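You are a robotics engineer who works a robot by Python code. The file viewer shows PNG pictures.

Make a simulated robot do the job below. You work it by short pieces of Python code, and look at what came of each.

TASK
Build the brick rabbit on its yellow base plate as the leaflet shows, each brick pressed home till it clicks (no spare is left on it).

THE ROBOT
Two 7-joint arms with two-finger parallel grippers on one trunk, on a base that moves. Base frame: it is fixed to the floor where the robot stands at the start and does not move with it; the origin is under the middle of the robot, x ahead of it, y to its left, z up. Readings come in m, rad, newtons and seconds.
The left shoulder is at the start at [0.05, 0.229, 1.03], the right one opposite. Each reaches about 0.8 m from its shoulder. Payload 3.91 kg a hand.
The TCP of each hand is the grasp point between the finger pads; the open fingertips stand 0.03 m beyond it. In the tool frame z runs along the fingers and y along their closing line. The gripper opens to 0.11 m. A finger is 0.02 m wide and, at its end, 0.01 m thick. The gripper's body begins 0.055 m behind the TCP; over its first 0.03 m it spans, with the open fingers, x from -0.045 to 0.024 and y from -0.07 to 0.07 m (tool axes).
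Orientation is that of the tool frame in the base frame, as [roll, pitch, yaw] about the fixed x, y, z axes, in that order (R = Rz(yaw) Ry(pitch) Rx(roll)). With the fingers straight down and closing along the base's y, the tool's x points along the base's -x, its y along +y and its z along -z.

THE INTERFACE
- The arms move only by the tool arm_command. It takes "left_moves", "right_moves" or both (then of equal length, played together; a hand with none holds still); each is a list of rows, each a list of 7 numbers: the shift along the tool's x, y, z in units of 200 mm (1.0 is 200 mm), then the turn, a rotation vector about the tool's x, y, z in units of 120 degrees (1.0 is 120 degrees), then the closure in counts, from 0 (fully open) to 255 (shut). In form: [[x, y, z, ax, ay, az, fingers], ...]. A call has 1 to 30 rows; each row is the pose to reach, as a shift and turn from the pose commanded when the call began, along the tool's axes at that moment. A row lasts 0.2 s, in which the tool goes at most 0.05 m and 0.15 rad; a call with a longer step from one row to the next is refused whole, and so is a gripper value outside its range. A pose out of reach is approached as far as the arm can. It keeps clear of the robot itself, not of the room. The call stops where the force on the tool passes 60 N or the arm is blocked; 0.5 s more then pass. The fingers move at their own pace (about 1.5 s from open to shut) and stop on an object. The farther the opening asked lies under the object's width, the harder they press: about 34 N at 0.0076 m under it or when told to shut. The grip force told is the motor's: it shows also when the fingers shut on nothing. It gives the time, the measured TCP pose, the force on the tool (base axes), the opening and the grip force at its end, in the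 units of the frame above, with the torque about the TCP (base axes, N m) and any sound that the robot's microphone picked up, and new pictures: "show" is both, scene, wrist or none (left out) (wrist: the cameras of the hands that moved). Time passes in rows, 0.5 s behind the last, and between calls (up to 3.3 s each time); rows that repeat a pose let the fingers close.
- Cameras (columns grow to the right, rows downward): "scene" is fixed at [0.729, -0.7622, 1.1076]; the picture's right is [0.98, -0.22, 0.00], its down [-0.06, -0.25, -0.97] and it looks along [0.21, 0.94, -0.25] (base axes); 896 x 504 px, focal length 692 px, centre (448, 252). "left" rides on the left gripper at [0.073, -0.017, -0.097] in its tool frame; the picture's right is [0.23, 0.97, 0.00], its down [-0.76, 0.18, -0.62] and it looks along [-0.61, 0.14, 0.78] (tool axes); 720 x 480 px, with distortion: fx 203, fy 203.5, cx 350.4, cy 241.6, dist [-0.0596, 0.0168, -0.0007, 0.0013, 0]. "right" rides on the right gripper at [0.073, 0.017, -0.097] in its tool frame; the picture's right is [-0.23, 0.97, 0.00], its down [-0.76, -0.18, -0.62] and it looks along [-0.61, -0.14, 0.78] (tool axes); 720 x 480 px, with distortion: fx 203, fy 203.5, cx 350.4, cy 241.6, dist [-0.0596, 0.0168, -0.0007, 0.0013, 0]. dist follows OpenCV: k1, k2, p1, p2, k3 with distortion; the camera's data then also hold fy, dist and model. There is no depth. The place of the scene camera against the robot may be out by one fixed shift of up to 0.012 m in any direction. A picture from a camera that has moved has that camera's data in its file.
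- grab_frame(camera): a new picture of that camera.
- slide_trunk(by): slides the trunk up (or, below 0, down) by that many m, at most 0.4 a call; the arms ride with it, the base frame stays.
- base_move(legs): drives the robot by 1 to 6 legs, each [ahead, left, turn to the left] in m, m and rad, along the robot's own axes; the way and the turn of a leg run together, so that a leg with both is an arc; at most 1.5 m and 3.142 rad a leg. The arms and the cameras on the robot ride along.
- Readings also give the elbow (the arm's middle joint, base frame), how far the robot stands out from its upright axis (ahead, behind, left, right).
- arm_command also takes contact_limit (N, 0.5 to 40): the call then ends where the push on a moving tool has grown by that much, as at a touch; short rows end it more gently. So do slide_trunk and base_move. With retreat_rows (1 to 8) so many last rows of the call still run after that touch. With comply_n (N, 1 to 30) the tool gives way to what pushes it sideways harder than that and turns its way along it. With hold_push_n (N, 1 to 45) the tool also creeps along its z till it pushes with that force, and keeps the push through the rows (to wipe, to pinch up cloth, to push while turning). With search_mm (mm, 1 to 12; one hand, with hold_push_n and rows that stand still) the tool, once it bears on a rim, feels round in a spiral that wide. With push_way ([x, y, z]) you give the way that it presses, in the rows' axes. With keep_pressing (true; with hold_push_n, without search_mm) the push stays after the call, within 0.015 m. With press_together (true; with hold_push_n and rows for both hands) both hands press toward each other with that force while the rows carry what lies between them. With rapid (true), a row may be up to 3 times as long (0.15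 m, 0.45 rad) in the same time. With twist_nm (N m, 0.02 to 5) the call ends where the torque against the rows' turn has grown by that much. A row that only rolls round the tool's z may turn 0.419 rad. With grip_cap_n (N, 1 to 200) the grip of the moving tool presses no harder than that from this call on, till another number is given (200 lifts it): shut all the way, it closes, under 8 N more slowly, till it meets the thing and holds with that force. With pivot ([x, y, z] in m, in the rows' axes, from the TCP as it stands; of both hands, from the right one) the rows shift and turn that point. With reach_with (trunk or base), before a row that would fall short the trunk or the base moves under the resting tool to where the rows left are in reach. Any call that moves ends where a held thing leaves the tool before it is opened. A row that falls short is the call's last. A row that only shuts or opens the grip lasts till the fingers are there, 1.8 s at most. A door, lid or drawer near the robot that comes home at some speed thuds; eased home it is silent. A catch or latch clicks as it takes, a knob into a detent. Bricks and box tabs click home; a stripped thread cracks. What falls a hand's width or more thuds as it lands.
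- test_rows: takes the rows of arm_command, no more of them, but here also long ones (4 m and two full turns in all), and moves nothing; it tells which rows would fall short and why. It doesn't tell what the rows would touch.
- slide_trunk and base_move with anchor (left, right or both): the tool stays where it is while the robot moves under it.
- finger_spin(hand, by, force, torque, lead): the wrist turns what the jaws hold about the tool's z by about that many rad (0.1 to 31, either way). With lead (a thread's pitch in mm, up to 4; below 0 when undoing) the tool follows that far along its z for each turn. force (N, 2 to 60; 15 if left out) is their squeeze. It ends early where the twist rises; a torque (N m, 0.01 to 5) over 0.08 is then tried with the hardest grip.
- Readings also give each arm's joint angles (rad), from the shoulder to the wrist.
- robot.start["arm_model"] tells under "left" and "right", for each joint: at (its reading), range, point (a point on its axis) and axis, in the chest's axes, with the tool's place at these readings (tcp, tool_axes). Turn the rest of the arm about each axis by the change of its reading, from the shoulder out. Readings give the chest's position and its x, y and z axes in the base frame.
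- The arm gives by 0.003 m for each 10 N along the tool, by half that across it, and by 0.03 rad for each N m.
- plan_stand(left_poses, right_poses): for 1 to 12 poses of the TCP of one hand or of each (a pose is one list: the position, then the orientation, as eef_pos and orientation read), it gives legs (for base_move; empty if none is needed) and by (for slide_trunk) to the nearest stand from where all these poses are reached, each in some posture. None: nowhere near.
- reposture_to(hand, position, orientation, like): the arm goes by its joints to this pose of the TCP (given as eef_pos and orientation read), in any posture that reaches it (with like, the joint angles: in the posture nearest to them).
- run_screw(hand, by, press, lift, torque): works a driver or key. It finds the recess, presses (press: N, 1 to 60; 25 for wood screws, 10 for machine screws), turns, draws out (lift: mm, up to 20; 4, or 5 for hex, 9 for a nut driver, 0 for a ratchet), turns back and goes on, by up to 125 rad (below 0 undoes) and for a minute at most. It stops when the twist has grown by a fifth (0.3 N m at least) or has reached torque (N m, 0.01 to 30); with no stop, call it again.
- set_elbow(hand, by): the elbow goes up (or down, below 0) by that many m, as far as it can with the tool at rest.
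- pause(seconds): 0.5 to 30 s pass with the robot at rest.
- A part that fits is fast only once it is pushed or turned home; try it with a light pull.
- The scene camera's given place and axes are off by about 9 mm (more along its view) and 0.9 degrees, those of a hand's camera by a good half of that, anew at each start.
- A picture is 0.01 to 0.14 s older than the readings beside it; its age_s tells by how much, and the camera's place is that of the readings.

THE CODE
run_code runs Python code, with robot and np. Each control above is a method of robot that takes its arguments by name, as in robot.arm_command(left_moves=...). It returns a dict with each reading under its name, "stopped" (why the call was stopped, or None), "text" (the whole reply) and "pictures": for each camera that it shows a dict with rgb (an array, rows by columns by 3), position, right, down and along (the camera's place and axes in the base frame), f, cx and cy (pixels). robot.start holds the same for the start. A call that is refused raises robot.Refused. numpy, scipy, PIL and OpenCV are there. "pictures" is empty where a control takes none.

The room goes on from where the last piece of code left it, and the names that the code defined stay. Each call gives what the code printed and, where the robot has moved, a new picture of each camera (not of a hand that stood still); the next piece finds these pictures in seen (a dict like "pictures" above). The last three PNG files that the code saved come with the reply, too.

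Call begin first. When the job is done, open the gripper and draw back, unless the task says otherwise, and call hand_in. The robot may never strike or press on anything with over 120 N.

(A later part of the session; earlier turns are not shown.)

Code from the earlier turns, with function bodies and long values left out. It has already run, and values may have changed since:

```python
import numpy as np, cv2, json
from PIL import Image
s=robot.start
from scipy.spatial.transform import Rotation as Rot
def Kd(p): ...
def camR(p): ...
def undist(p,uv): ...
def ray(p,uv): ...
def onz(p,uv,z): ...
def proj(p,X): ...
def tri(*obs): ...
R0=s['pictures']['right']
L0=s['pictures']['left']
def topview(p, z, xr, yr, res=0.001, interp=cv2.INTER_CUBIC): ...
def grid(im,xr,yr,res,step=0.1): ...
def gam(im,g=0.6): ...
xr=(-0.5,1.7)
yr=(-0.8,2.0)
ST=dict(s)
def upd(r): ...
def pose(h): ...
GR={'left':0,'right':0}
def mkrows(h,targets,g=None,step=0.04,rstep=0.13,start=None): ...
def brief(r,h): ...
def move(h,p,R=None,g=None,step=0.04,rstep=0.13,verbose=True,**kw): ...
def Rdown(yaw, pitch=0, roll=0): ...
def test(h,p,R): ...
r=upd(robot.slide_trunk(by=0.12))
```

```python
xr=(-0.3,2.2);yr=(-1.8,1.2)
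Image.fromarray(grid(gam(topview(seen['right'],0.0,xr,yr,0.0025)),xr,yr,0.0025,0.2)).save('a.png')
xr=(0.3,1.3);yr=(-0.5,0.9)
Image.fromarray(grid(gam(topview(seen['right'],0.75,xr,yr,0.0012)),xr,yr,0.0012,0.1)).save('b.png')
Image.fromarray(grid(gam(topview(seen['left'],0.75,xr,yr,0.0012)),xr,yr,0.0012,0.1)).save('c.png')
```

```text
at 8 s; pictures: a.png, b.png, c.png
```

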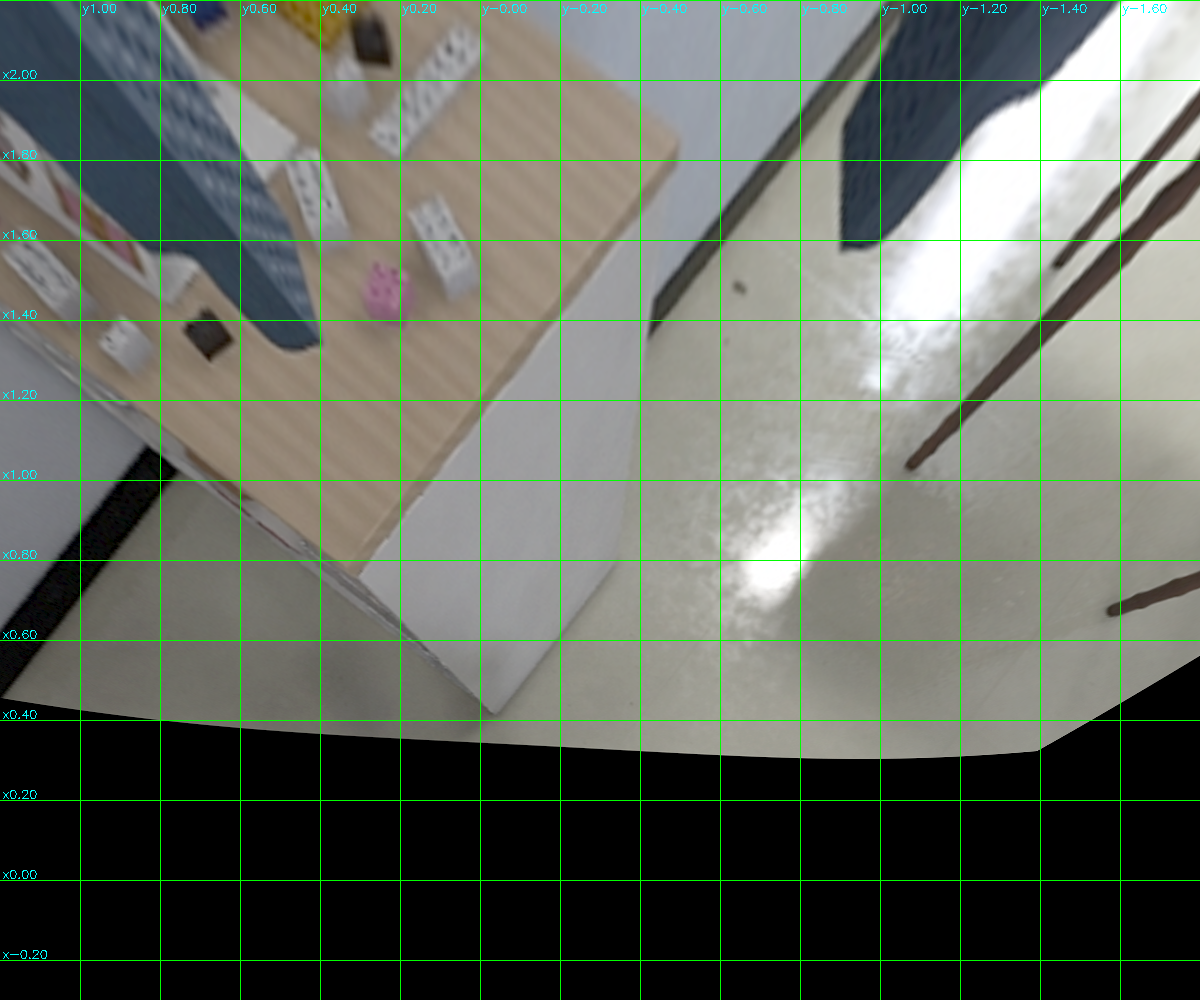

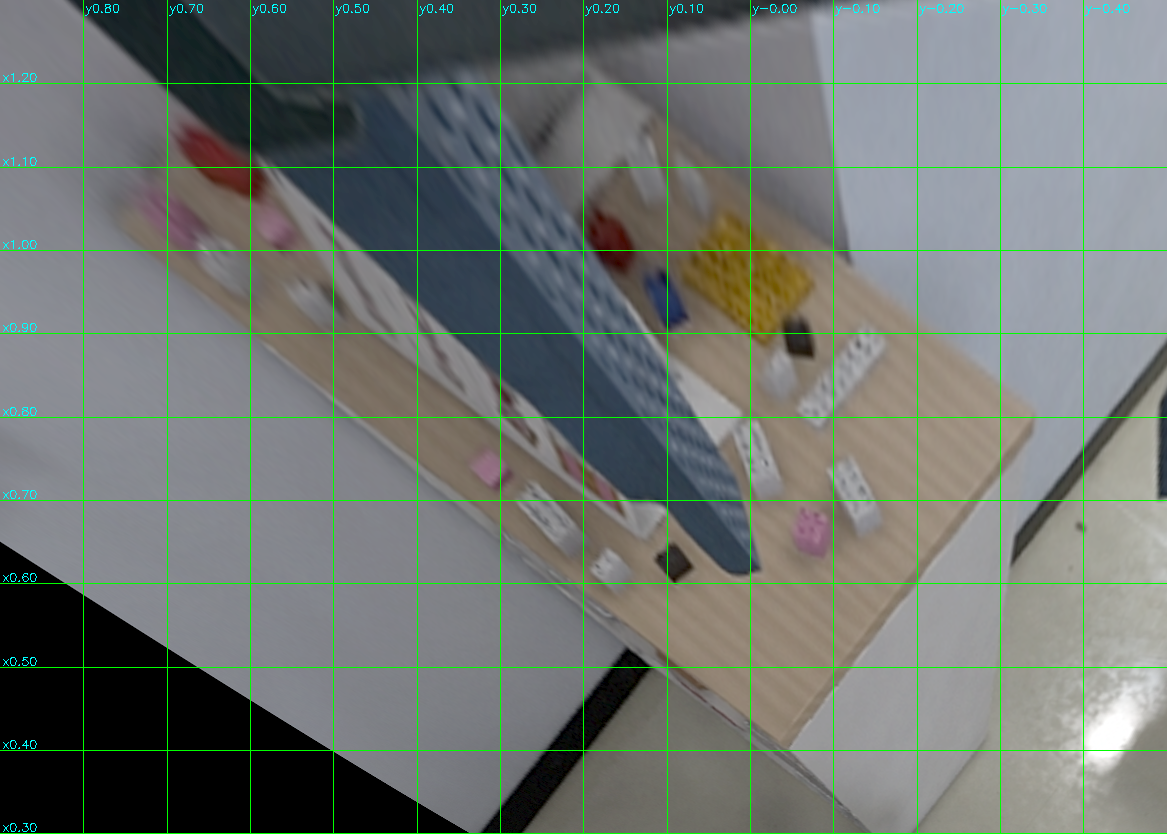

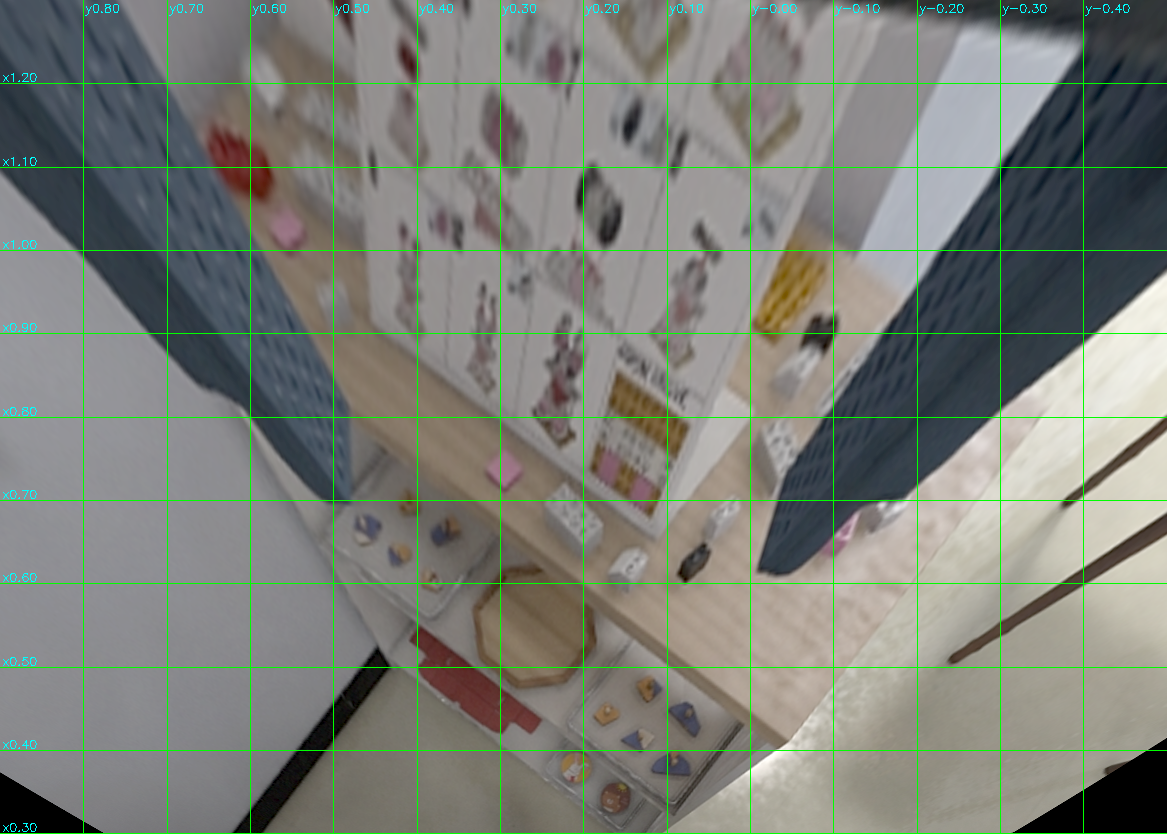

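```python
TH=np.radians(-38.5)
TO=np.array([0.412,-0.042,0.0]); TR=Rot.from_euler('z',TH).as_matrix()
def W(u,v,z): return TO+TR@np.array([u,v,z],float)
def Tb(p): return (np.array(p,float)-TO)@TR
def RT(yaw=0,pitch=0,roll=0): return Rdown(np.degrees(TH)+yaw,pitch,roll)
def basepose():
    x,y,h=ST['robot x, y, heading']; return np.r_[Tb([x,y,0])[:2],np.degrees(h-TH)]
def leg_to(u,v):
    x,y,h=ST['robot x, y, heading']; d=W(u,v,0)[:2]-[x,y]
    return [float(np.cos(h)*d[0]+np.sin(h)*d[1]),float(-np.sin(h)*d[0]+np.cos(h)*d[1]),0.0]
print(basepose())
r=upd(robot.base_move(legs=[[-0.06,0.05,0],[0,0,float(TH-ST['robot x, y, heading'][2])]]))
print(r['stopped'],basepose())
r=upd(robot.base_move(legs=[leg_to(-0.43,0.27)]))
print(r['stopped'],basepose()); print(r['text'])
```

```text
[-0.3483 -0.2207 38.3854]
None [-0.4237 -0.2268  0.1691]
None [-0.4316  0.2786  0.3983]
time_s: 15.7
left_eef_pos: [0.6358, 0.4555, 1.1198]
left_orientation: [-3.14, 0.357, 2.3]
left_ft_force: [0.2, 0.7, -0.4]
left_torque: [0.0, -0.03, -0.01]
left_grip_width: 0.1103
left_grasp_force: 0.0
left_joint angles: [0.244, 2.238, 0.26, 2.466, 2.147, -1.093, 0.721]
left_elbow: [0.5524, 0.7981, 1.3453]
right_eef_pos: [0.3223, 0.0628, 1.121]
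right_orientation: [-3.139, 0.348, 2.648]
right_ft_force: [0.3, -0.6, 0.4]
right_torque: [0.01, 0.03, 0.0]
right_grip_width: 0.11
right_grasp_force: 0.1
right_joint angles: [1.74, 1.29, -1.021, 2.466, -1.276, 1.791, -2.101]
right_elbow: [0.0379, -0.0575, 1.1782]
trunk travel left (down, up): [-0.37, 0.133]
robot x, y, heading: [0.2476, 0.4447, -0.665]
stands out: [0.33, 0.295, 0.542, 0.586]
chest position: [0.2434, 0.4438, 1.1503]
chest axes: [[0.7844, -0.6202, 0.0], [0.6202, 0.7844, -0.0002], [0.0001, 0.0001, 1.0]]
at 16 s; pictures: scene, right, left
```

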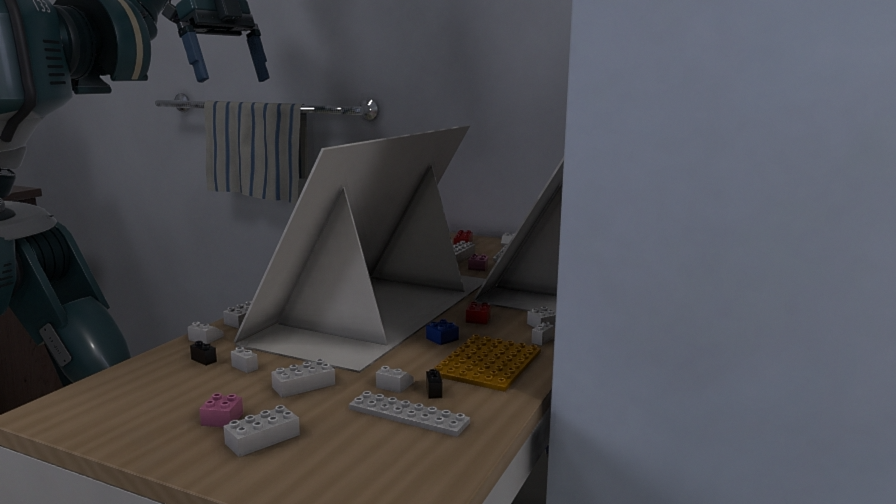

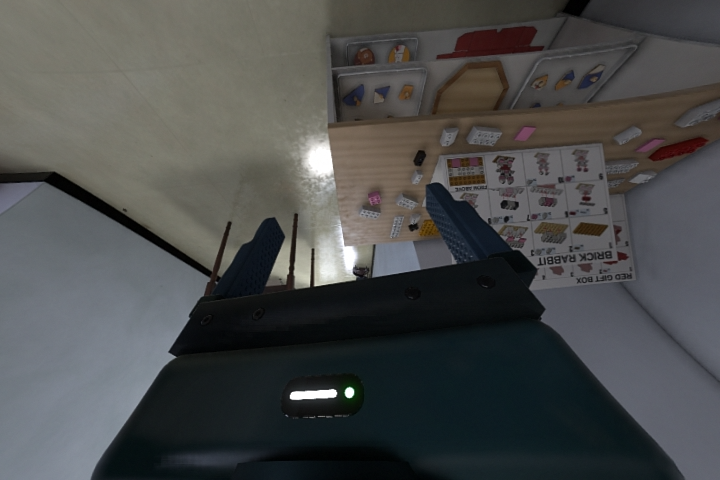

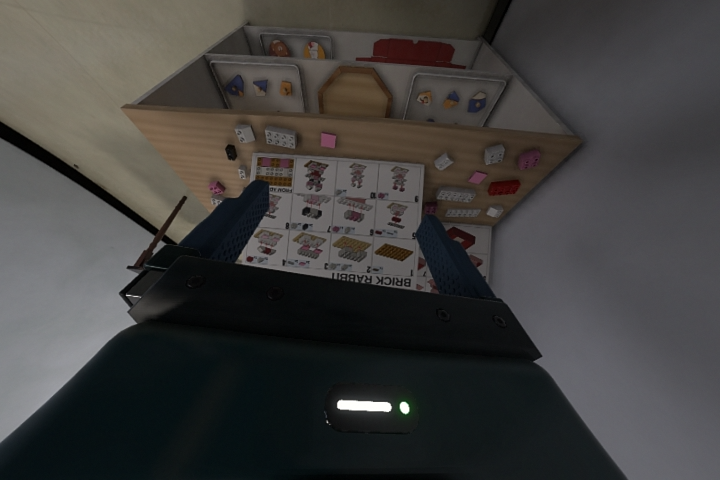

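```python
L1=seen['left'];R1=seen['right'];S1=seen['scene']
for n,o in dict(BR=[(L1,(251,152)),(R1,(439,155)),(S1,(236,344))],BL=[(L1,(424,163)),(R1,(602,143))],TL=[(R1,(619,263)),(S1,(469,125))],corner=[(L1,(122,107)),(R1,(328,127))]).items():
    X,e=tri(*o); print(n,X,Tb(X),e)
print(Tb(onz(S1,(322,149),1.02)))
def ttop(p,z,ur,vr,res=0.001,interp=cv2.INTER_CUBIC):
    us=np.arange(ur[1],ur[0],-res); vs=np.arange(vr[1],vr[0],-res)
    U,V=np.meshgrid(us,vs,indexing='ij')
    P=np.c_[U.ravel(),V.ravel(),np.full(U.size,z)]@TR.T+TO
    uv=proj(p,P).astype(np.float32)
    return cv2.remap(p['rgb'],uv[:,0].reshape(U.shape),uv[:,1].reshape(U.shape),interp)
ur=(-0.1,0.55);vr=(-0.1,1.1)
Image.fromarray(grid(gam(ttop(L1,0.75,ur,vr,0.001)),ur,vr,0.001)).save('a.png')
Image.fromarray(grid(gam(ttop(R1,0.75,ur,vr,0.001)),ur,vr,0.001)).save('b.png')
```

```text
BR [0.6394 0.1167 0.7625] [0.0792 0.2658 0.7625] [array([2.2, 1. ]), array([0.3, 1. ]), array([-5.4,  1.6])]
BL [0.8938 0.4507 0.7619] [0.0703 0.6855 0.7619] [array([-0.3,  1.4]), array([ 0.6, -1.5])]
TL [1.0192 0.358  1.024 ] [0.2262 0.691  1.024 ] [array([-1.1, -1.3]), array([ 0.4, -2.2])]
corner [ 0.4051 -0.0355  0.7578] [-0.0095  0.0008  0.7578] [array([-0.2, -0.3]), array([0. , 0.3])]
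[0.2181 0.2925 1.02  ]
at 16 s; pictures: a.png, b.png
```

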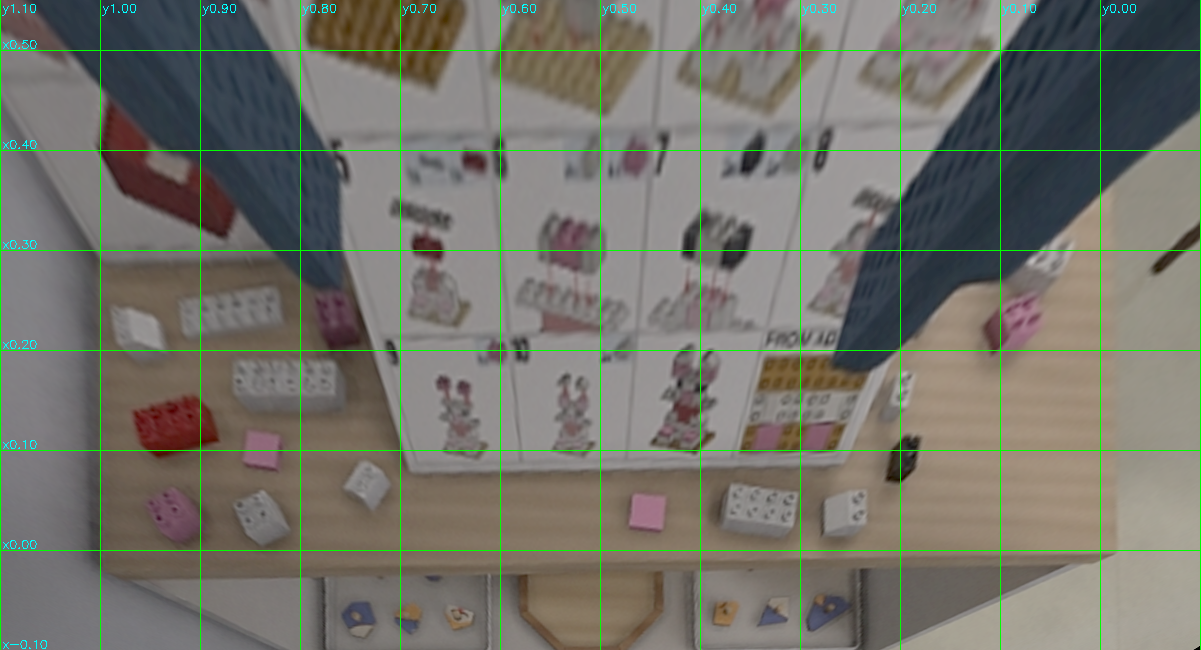

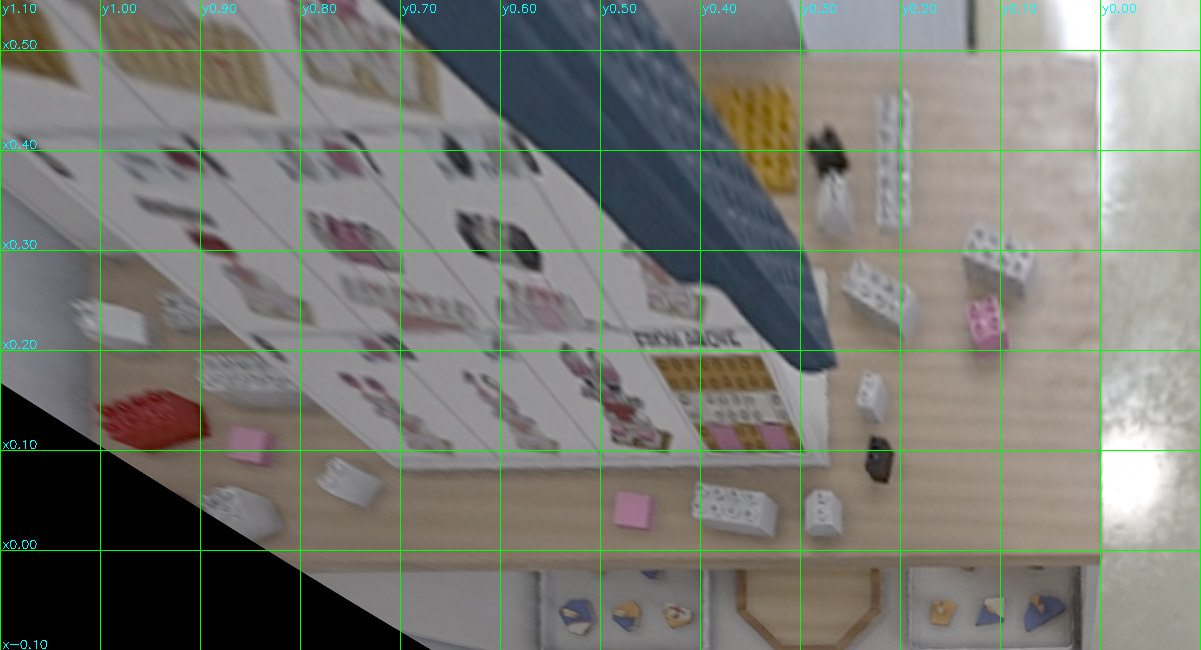

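```python
LO=np.array([0.078,0.686,0.76]); LX=np.array([0,-1.,0]); LY=np.array([0.5,0,0.866]); LN=np.array([-0.866,0,0.5])
def LP(a,b,d=0): return LO+a*LX+b*LY+d*LN
def leafview(p,ar=(-0.01,0.43),br=(-0.01,0.31),res=0.0003):
    a=np.arange(ar[0],ar[1],res); b=np.arange(br[1],br[0],-res)
    B,A=np.meshgrid(b,a,indexing='ij')
    P=(LO+A.reshape(-1,1)*LX+B.reshape(-1,1)*LY)@TR.T+TO
    uv=proj(p,P).astype(np.float32)
    return cv2.remap(p['rgb'],uv[:,0].reshape(A.shape),uv[:,1].reshape(A.shape),cv2.INTER_LANCZOS4)
CAMT={'left':np.array([0.073,-0.017,-0.097]),'right':np.array([0.073,0.017,-0.097])}
def tcp_for_cam(h,camT,R): return W(*camT)-R@CAMT[h]
def stretch(im,lo=0.5,hi=99.5,g=0.8):
    a,b=np.percentile(im,[lo,hi]); return (255*np.clip((im.astype(float)-a)/(b-a),0,1)**g).astype(np.uint8)
R=RT(0,60); p=tcp_for_cam('left',LP(0.21,0.13,0.22),R); print(Tb(p))
print(test('left',p,R))
```

```text
[0.073  0.493  0.9973]
every row is in reach
at 16 s; pictures: scene
```

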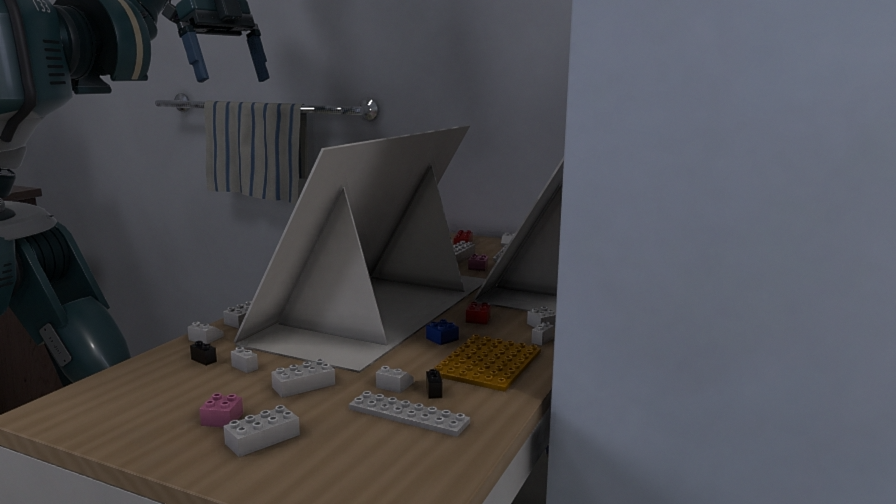

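```python
R=RT(0,60); p=tcp_for_cam('left',LP(0.21,0.10,0.22),R)
r=move('left',p,R)
pic=robot.grab_frame(camera='left'); print(pic.keys())
def grab(c):
    r=robot.grab_frame(camera=c)
    return r['pictures'][c]
LV=[grab('left')]
Image.fromarray(stretch(leafview(LV[0]))).save('a.png')
```

```text
left t 18.1 pos [0.7655, 0.3082, 0.9727] ori [-3.14, 1.046, 2.473] F [-0.3, -0.3, 0.0] T [0.0, 0.02, 0.03] w 0.1103 gf 0.1 stop None
dict_keys(['stopped', 'text', 'taken', 'pictures'])
at 18 s; pictures: scene, left, a.png
```

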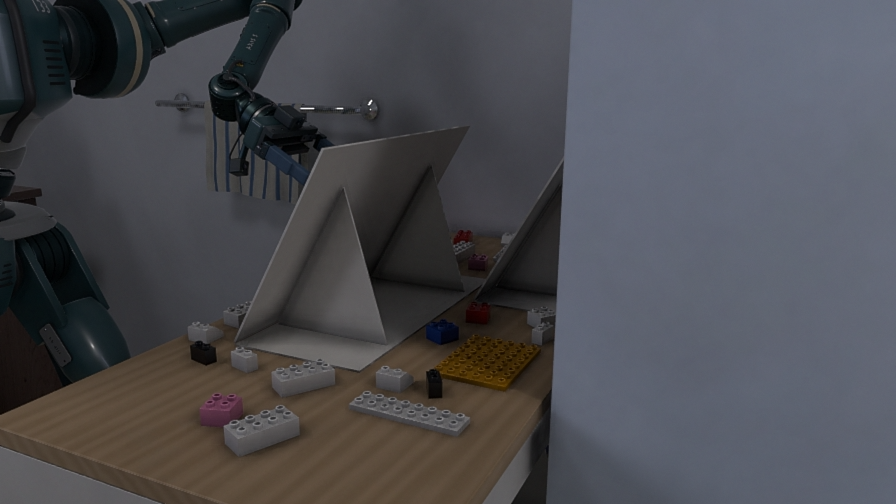

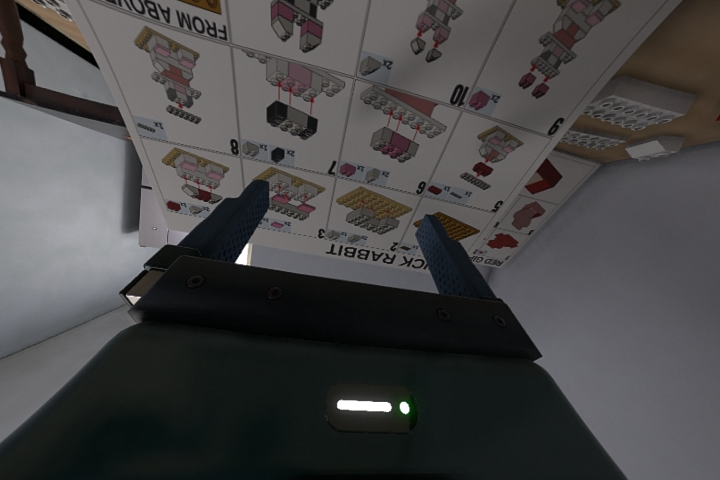

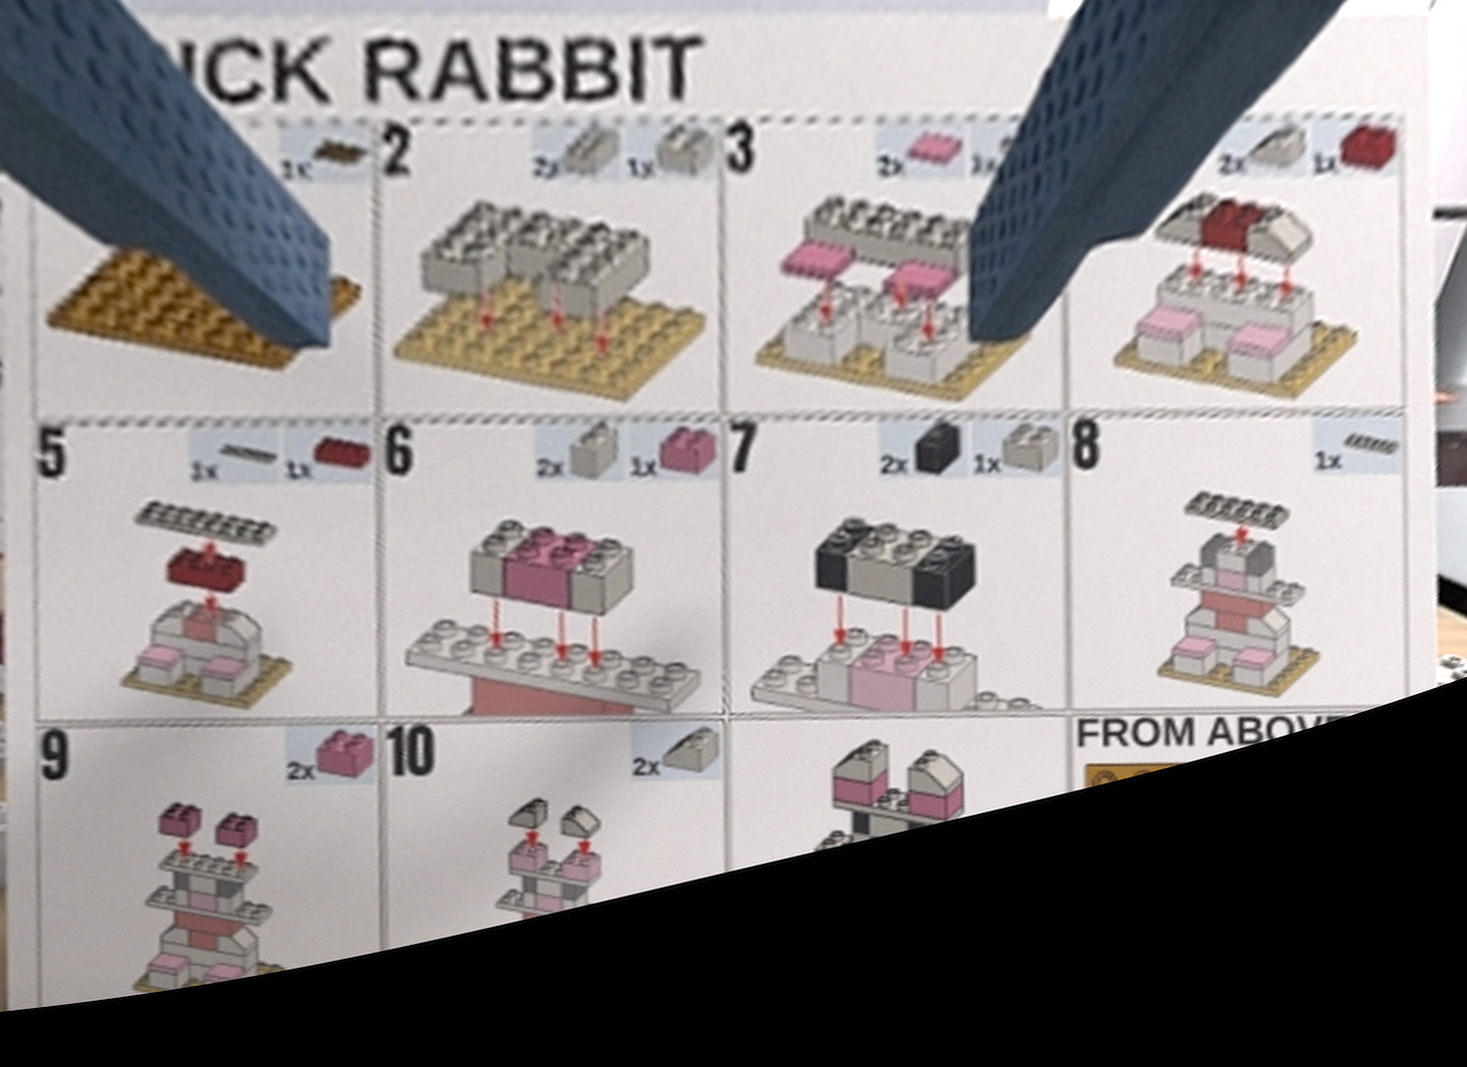

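```python
def avg(c,n=3):
    ps=[grab(c) for i in range(n)]
    p=dict(ps[-1]); p['rgb']=np.mean([q['rgb'].astype(np.float32) for q in ps],0).round().astype(np.uint8); return p
PV={}
R=RT(0,60)
def panel(row,col,d=0.165):
    a=0.0+0.103*col+0.052; b=0.006+0.09*(2-row)
    p=tcp_for_cam('left',LP(a,b+0.022,d),R)
    r=move('left',p,R,contact_limit=None) if False else move('left',p,R)
    PV[row,col]=avg('left',2)
    return stretch(leafview(PV[row,col],(a-0.056,a+0.056),(b-0.004,b+0.096),0.00014),1,99.5,1.0)
ims=[panel(0,c) for c in range(4)]
Image.fromarray(np.hstack(ims[:2])).save('a.png');Image.fromarray(np.hstack(ims[2:])).save('b.png')
```

```text
left t 19.6 pos [0.9414, 0.3661, 1.037] ori [-3.138, 1.045, 2.469] F [0.5, 0.9, 0.6] T [0.01, 0.01, 0.01] w 0.1103 gf 0.0 stop None
left t 20.6 pos [0.8785, 0.288, 1.0373] ori [3.135, 1.053, 2.469] F [0.9, 1.0, -0.5] T [0.03, 0.01, -0.02] w 0.1103 gf 0.0 stop None
left t 21.7 pos [0.814, 0.2071, 1.0356] ori [3.14, 1.043, 2.468] F [0.3, -0.2, -0.4] T [-0.01, 0.03, -0.01] w 0.1103 gf 0.0 stop None
left t 22.3 pos [0.7958, 0.1829, 1.0359] ori [3.139, 1.044, 2.465] F [-0.6, -0.4, 0.0] T [-0.01, 0.01, 0.0] w 0.1103 gf 0.0 stop None
at 22 s; pictures: scene, left, a.png, b.png
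```

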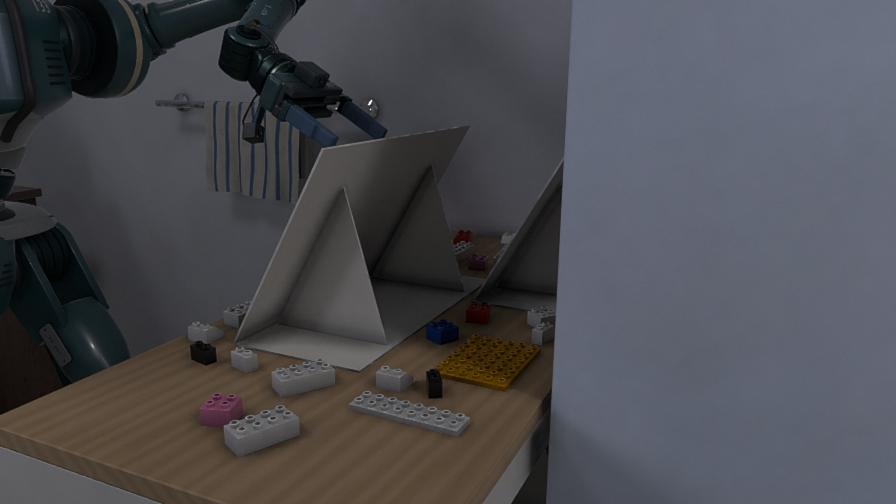

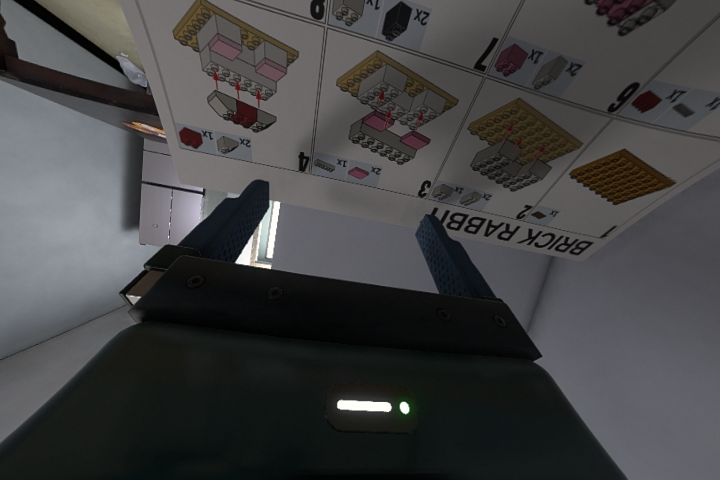

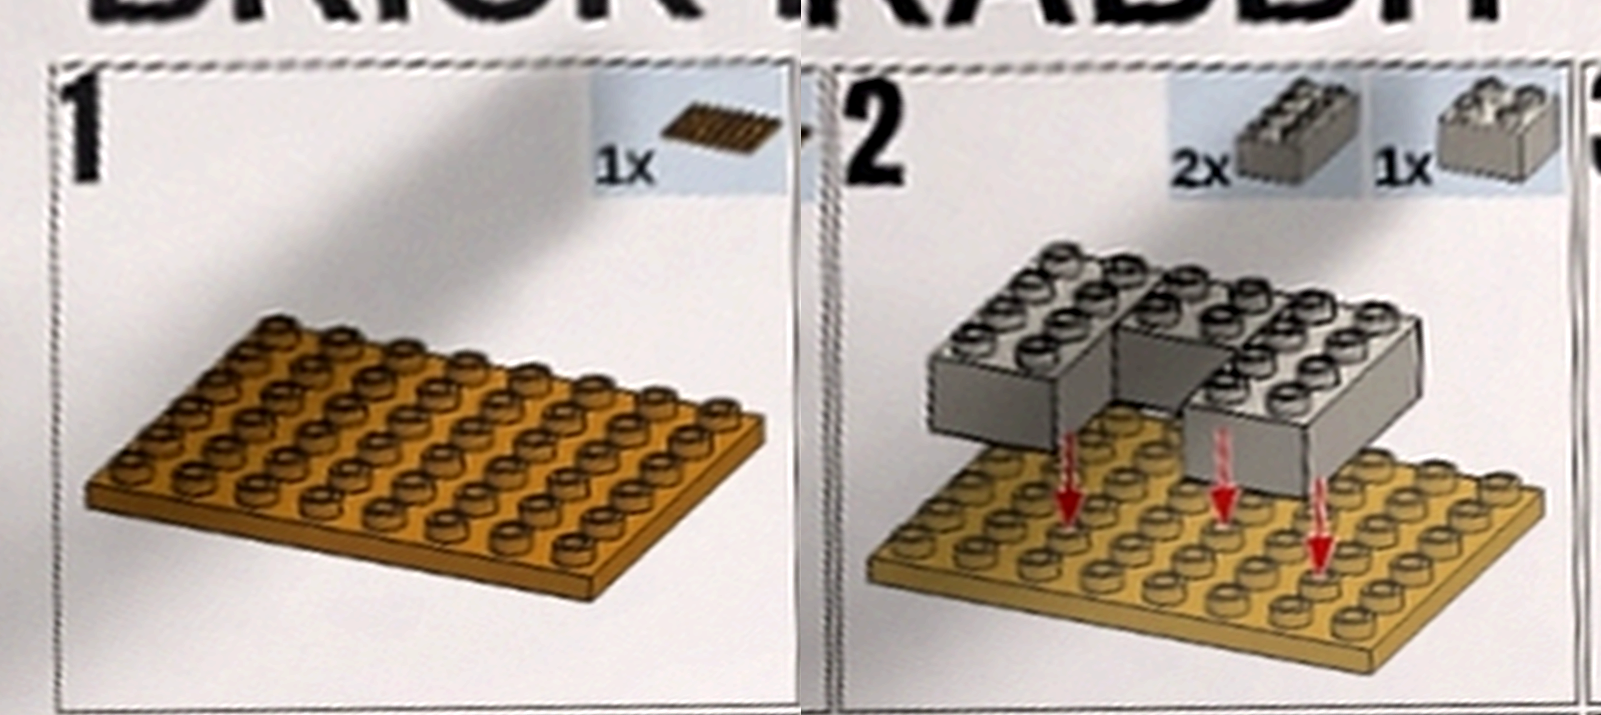

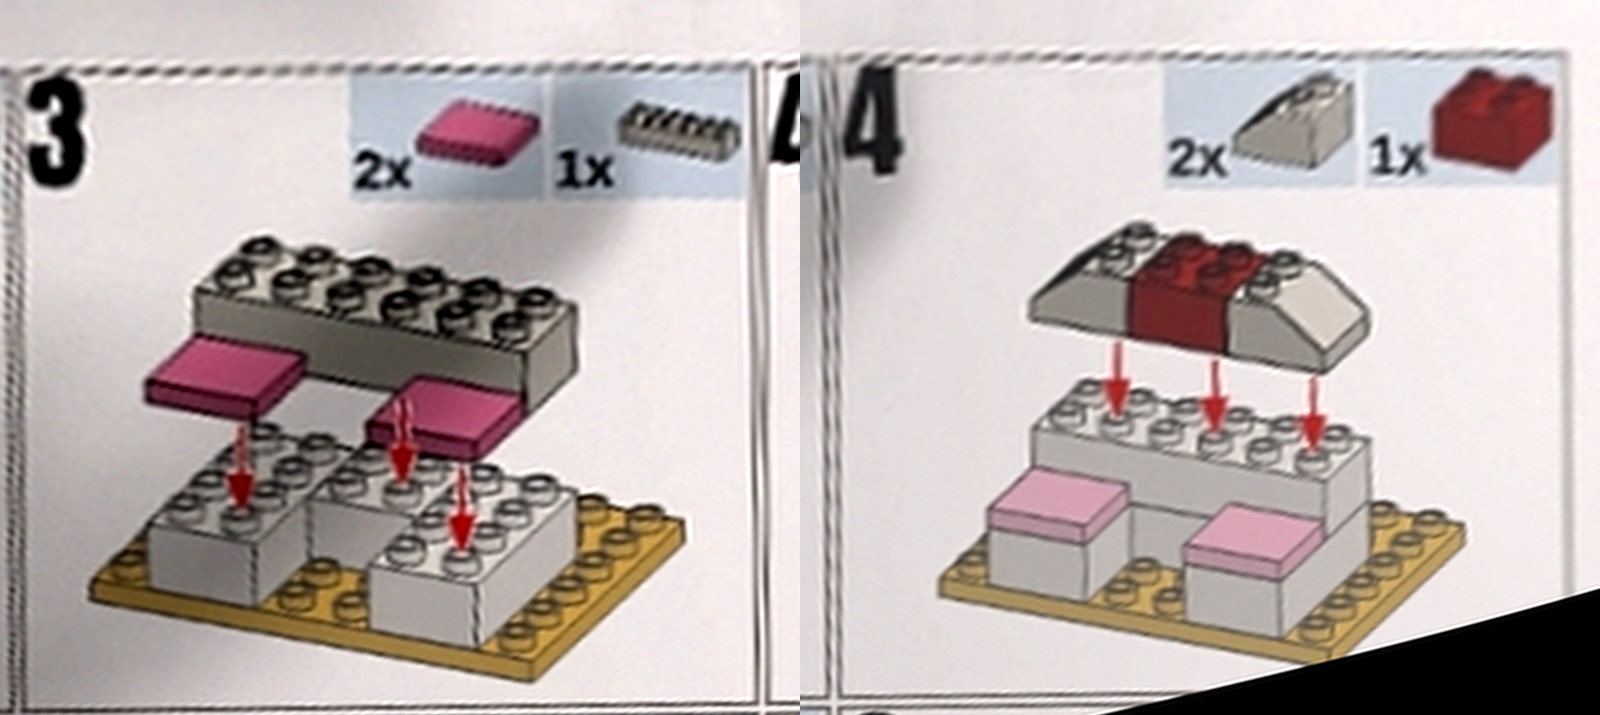

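```python
p,Rc=pose('left'); tgt=p+TR@np.array([-0.03,0.02,0.0]); r=move('left',tgt,R); print(tgt, r['text'][:200])
ims=[panel(1,c) for c in (3,2,1,0)][::-1]
Image.fromarray(np.hstack(ims[:2])).save('a.png');Image.fromarray(np.hstack(ims[2:])).save('b.png')
```

```text
left t 23.0 pos [0.7844, 0.2194, 1.0359] ori [3.141, 1.044, 2.464] F [0.7, -0.8, 0.0] T [0.01, 0.01, 0.01] w 0.1103 gf 0.1 stop None
[0.7848 0.2172 1.0359] time_s: 23.0
left_eef_pos: [0.7844, 0.2194, 1.0359]
left_orientation: [3.141, 1.044, 2.464]
left_ft_force: [0.7, -0.8, 0.0]
left_torque: [0.01, 0.01, 0.01]
left_grip_width: 0.1103
left_grasp_force: 0.
left t 23.8 pos [0.7653, 0.2018, 1.0153] ori [3.141, 1.044, 2.465] F [-0.7, 0.1, 0.5] T [0.0, -0.04, 0.0] w 0.1103 gf 0.0 stop None
left t 24.6 pos [0.7785, 0.2352, 0.9599] ori [-3.133, 1.057, 2.474] F [-0.9, 0.4, -0.1] T [0.01, 0.02, -0.02] w 0.1103 gf 0.0 stop None
left t 25.6 pos [0.8418, 0.3166, 0.9608] ori [3.141, 1.044, 2.474] F [-0.6, 0.8, 0.5] T [-0.02, -0.03, -0.04] w 0.1103 gf 0.2 stop None
left t 26.8 pos [0.9076, 0.3971, 0.9589] ori [3.139, 1.043, 2.471] F [-1.5, -0.5, 0.1] T [0.0, 0.03, 0.02] w 0.1103 gf 0.0 stop None
at 27 s; pictures: scene, left, a.png, b.png
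```

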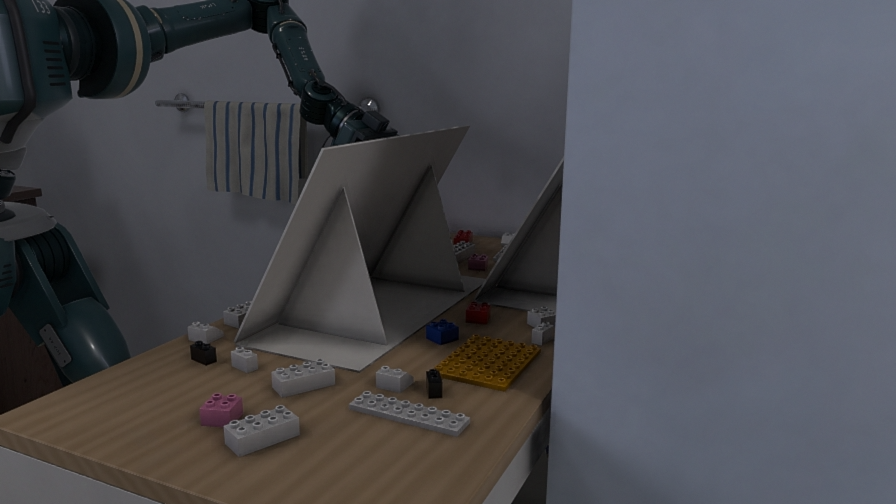

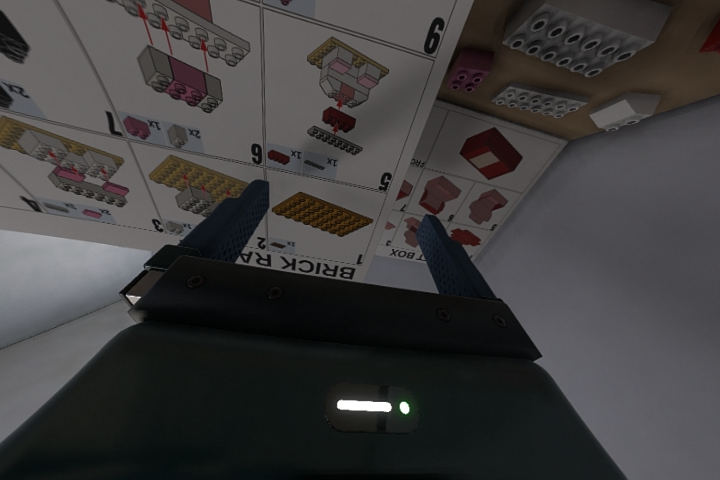

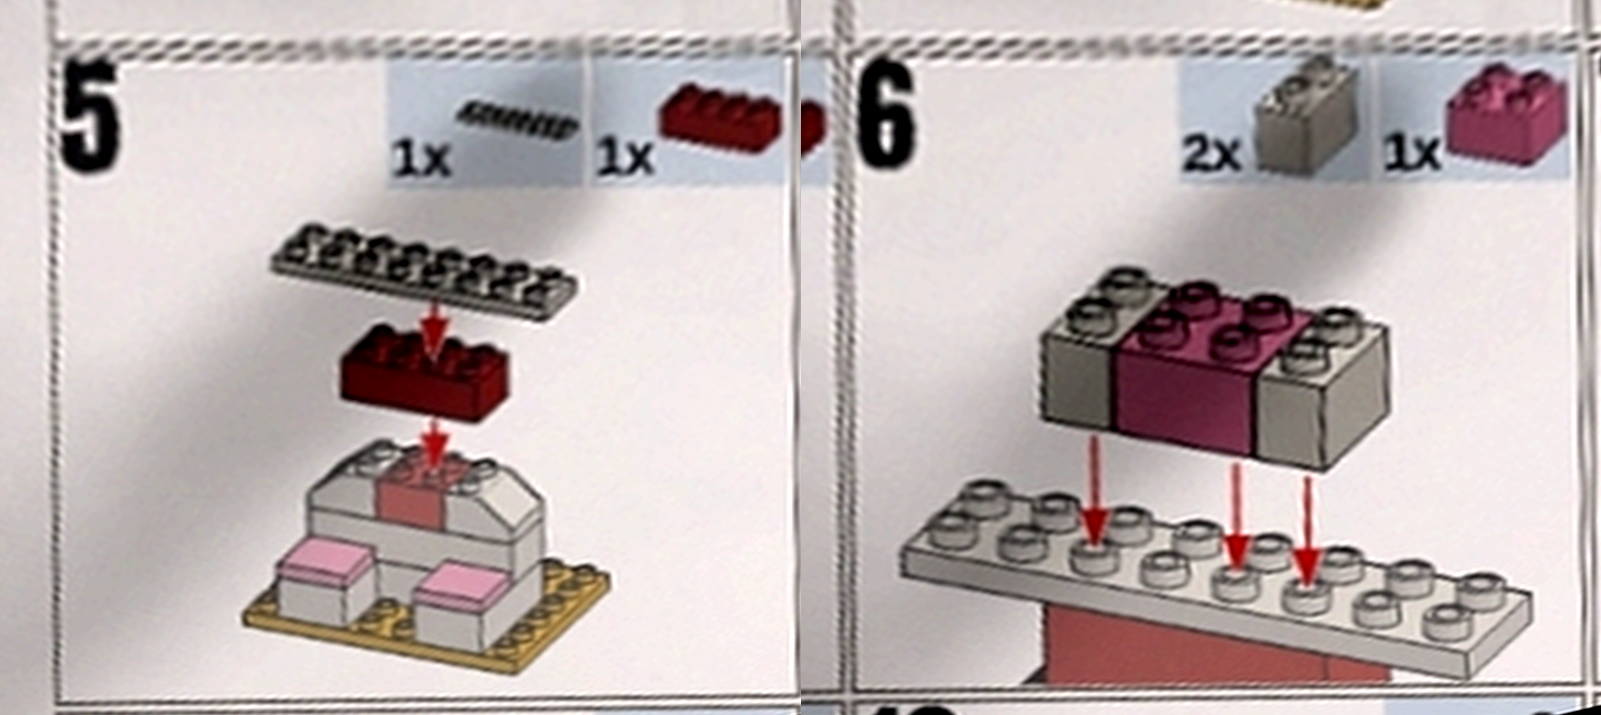

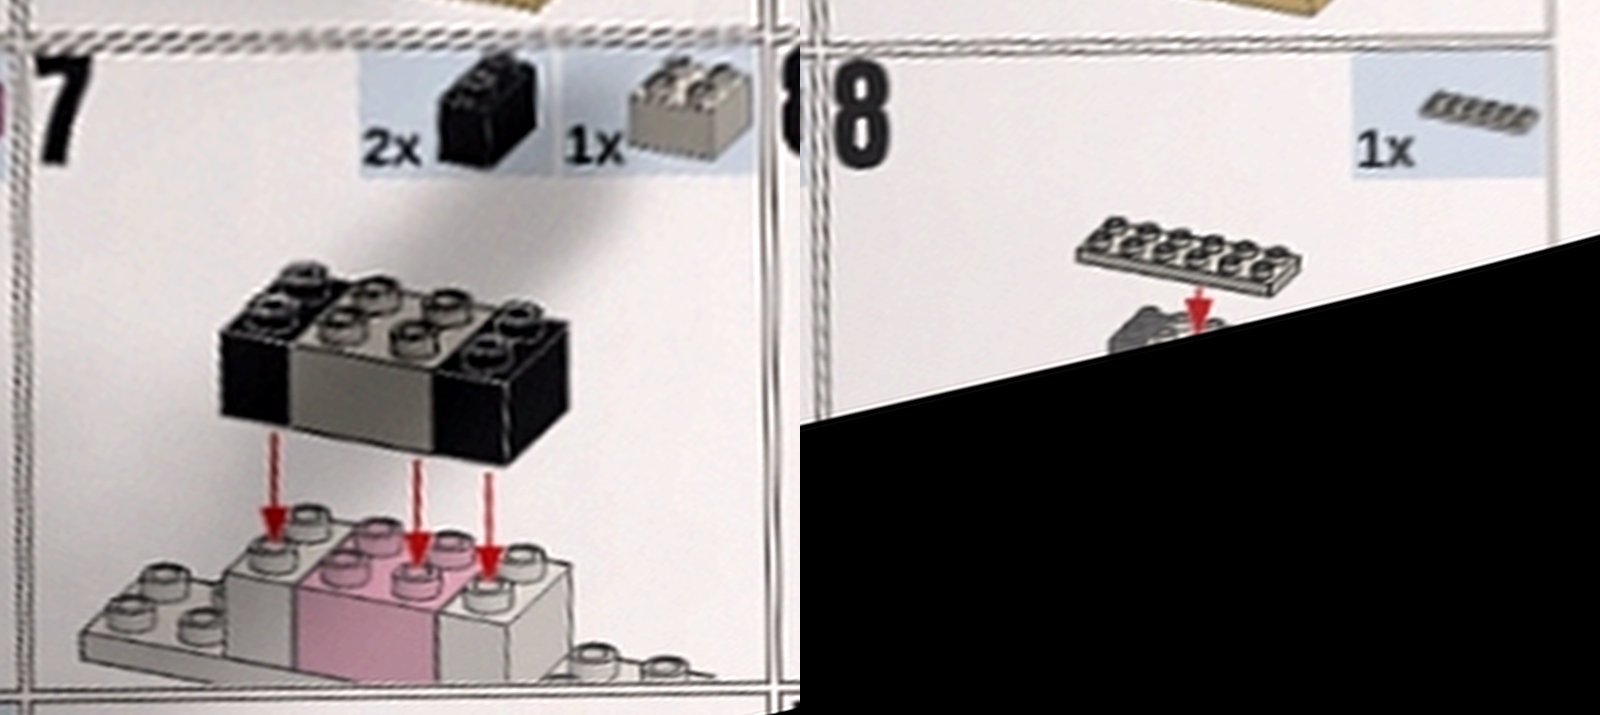

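```python
ims=[panel(2,c) for c in (0,1,2)]
Image.fromarray(np.hstack(ims[:2])).save('a.png')
p=tcp_for_cam('left',LP(0.29,0.0,0.175),R); print(test('left',p,R))
r=move('left',p,R); PV[2,3]=avg('left',2)
im=stretch(leafview(PV[2,3],(0.31,0.422),(0.002,0.102),0.00014),1,99.5,1.0)
Image.fromarray(np.hstack([ims[2],im[:ims[2].shape[0]]])).save('b.png')
Image.fromarray(stretch(leafview(PV[2,3],(0.31,0.422),(0.09,0.19),0.00014),1,99.5,1.0)).save('c.png')
```

```text
left t 27.9 pos [0.872, 0.4218, 0.8812] ori [-3.142, 1.047, 2.465] F [-0.1, -0.2, -0.6] T [-0.05, 0.01, 0.01] w 0.1103 gf 0.1 stop None
left t 28.9 pos [0.8071, 0.3446, 0.881] ori [-3.138, 1.049, 2.477] F [-0.7, 0.5, -0.4] T [-0.03, 0.02, 0.0] w 0.1103 gf 0.0 stop None
left t 29.5 pos [0.7934, 0.3253, 0.8816] ori [-3.138, 1.049, 2.477] F [-0.5, -0.2, -0.1] T [-0.05, -0.03, -0.02] w 0.1103 gf 0.1 stop None
left hand would fall short: row 1, 2 (row 1: joint 1, 2 at its end (1 is at the shoulder); short by 0.056 m and 0.0 rad; another posture of the arm reaches the last pose; with reach_with the robot looks for a place from which the rows are in reach)
left t 29.8 pos [0.7916, 0.3237, 0.8849] ori [-3.138, 1.048, 2.475] F [0.9, -0.7, 0.5] T [0.0, -0.03, 0.0] w 0.1103 gf 0.1 stop None
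at 30 s; pictures: scene, left, a.png, b.png, c.png
```

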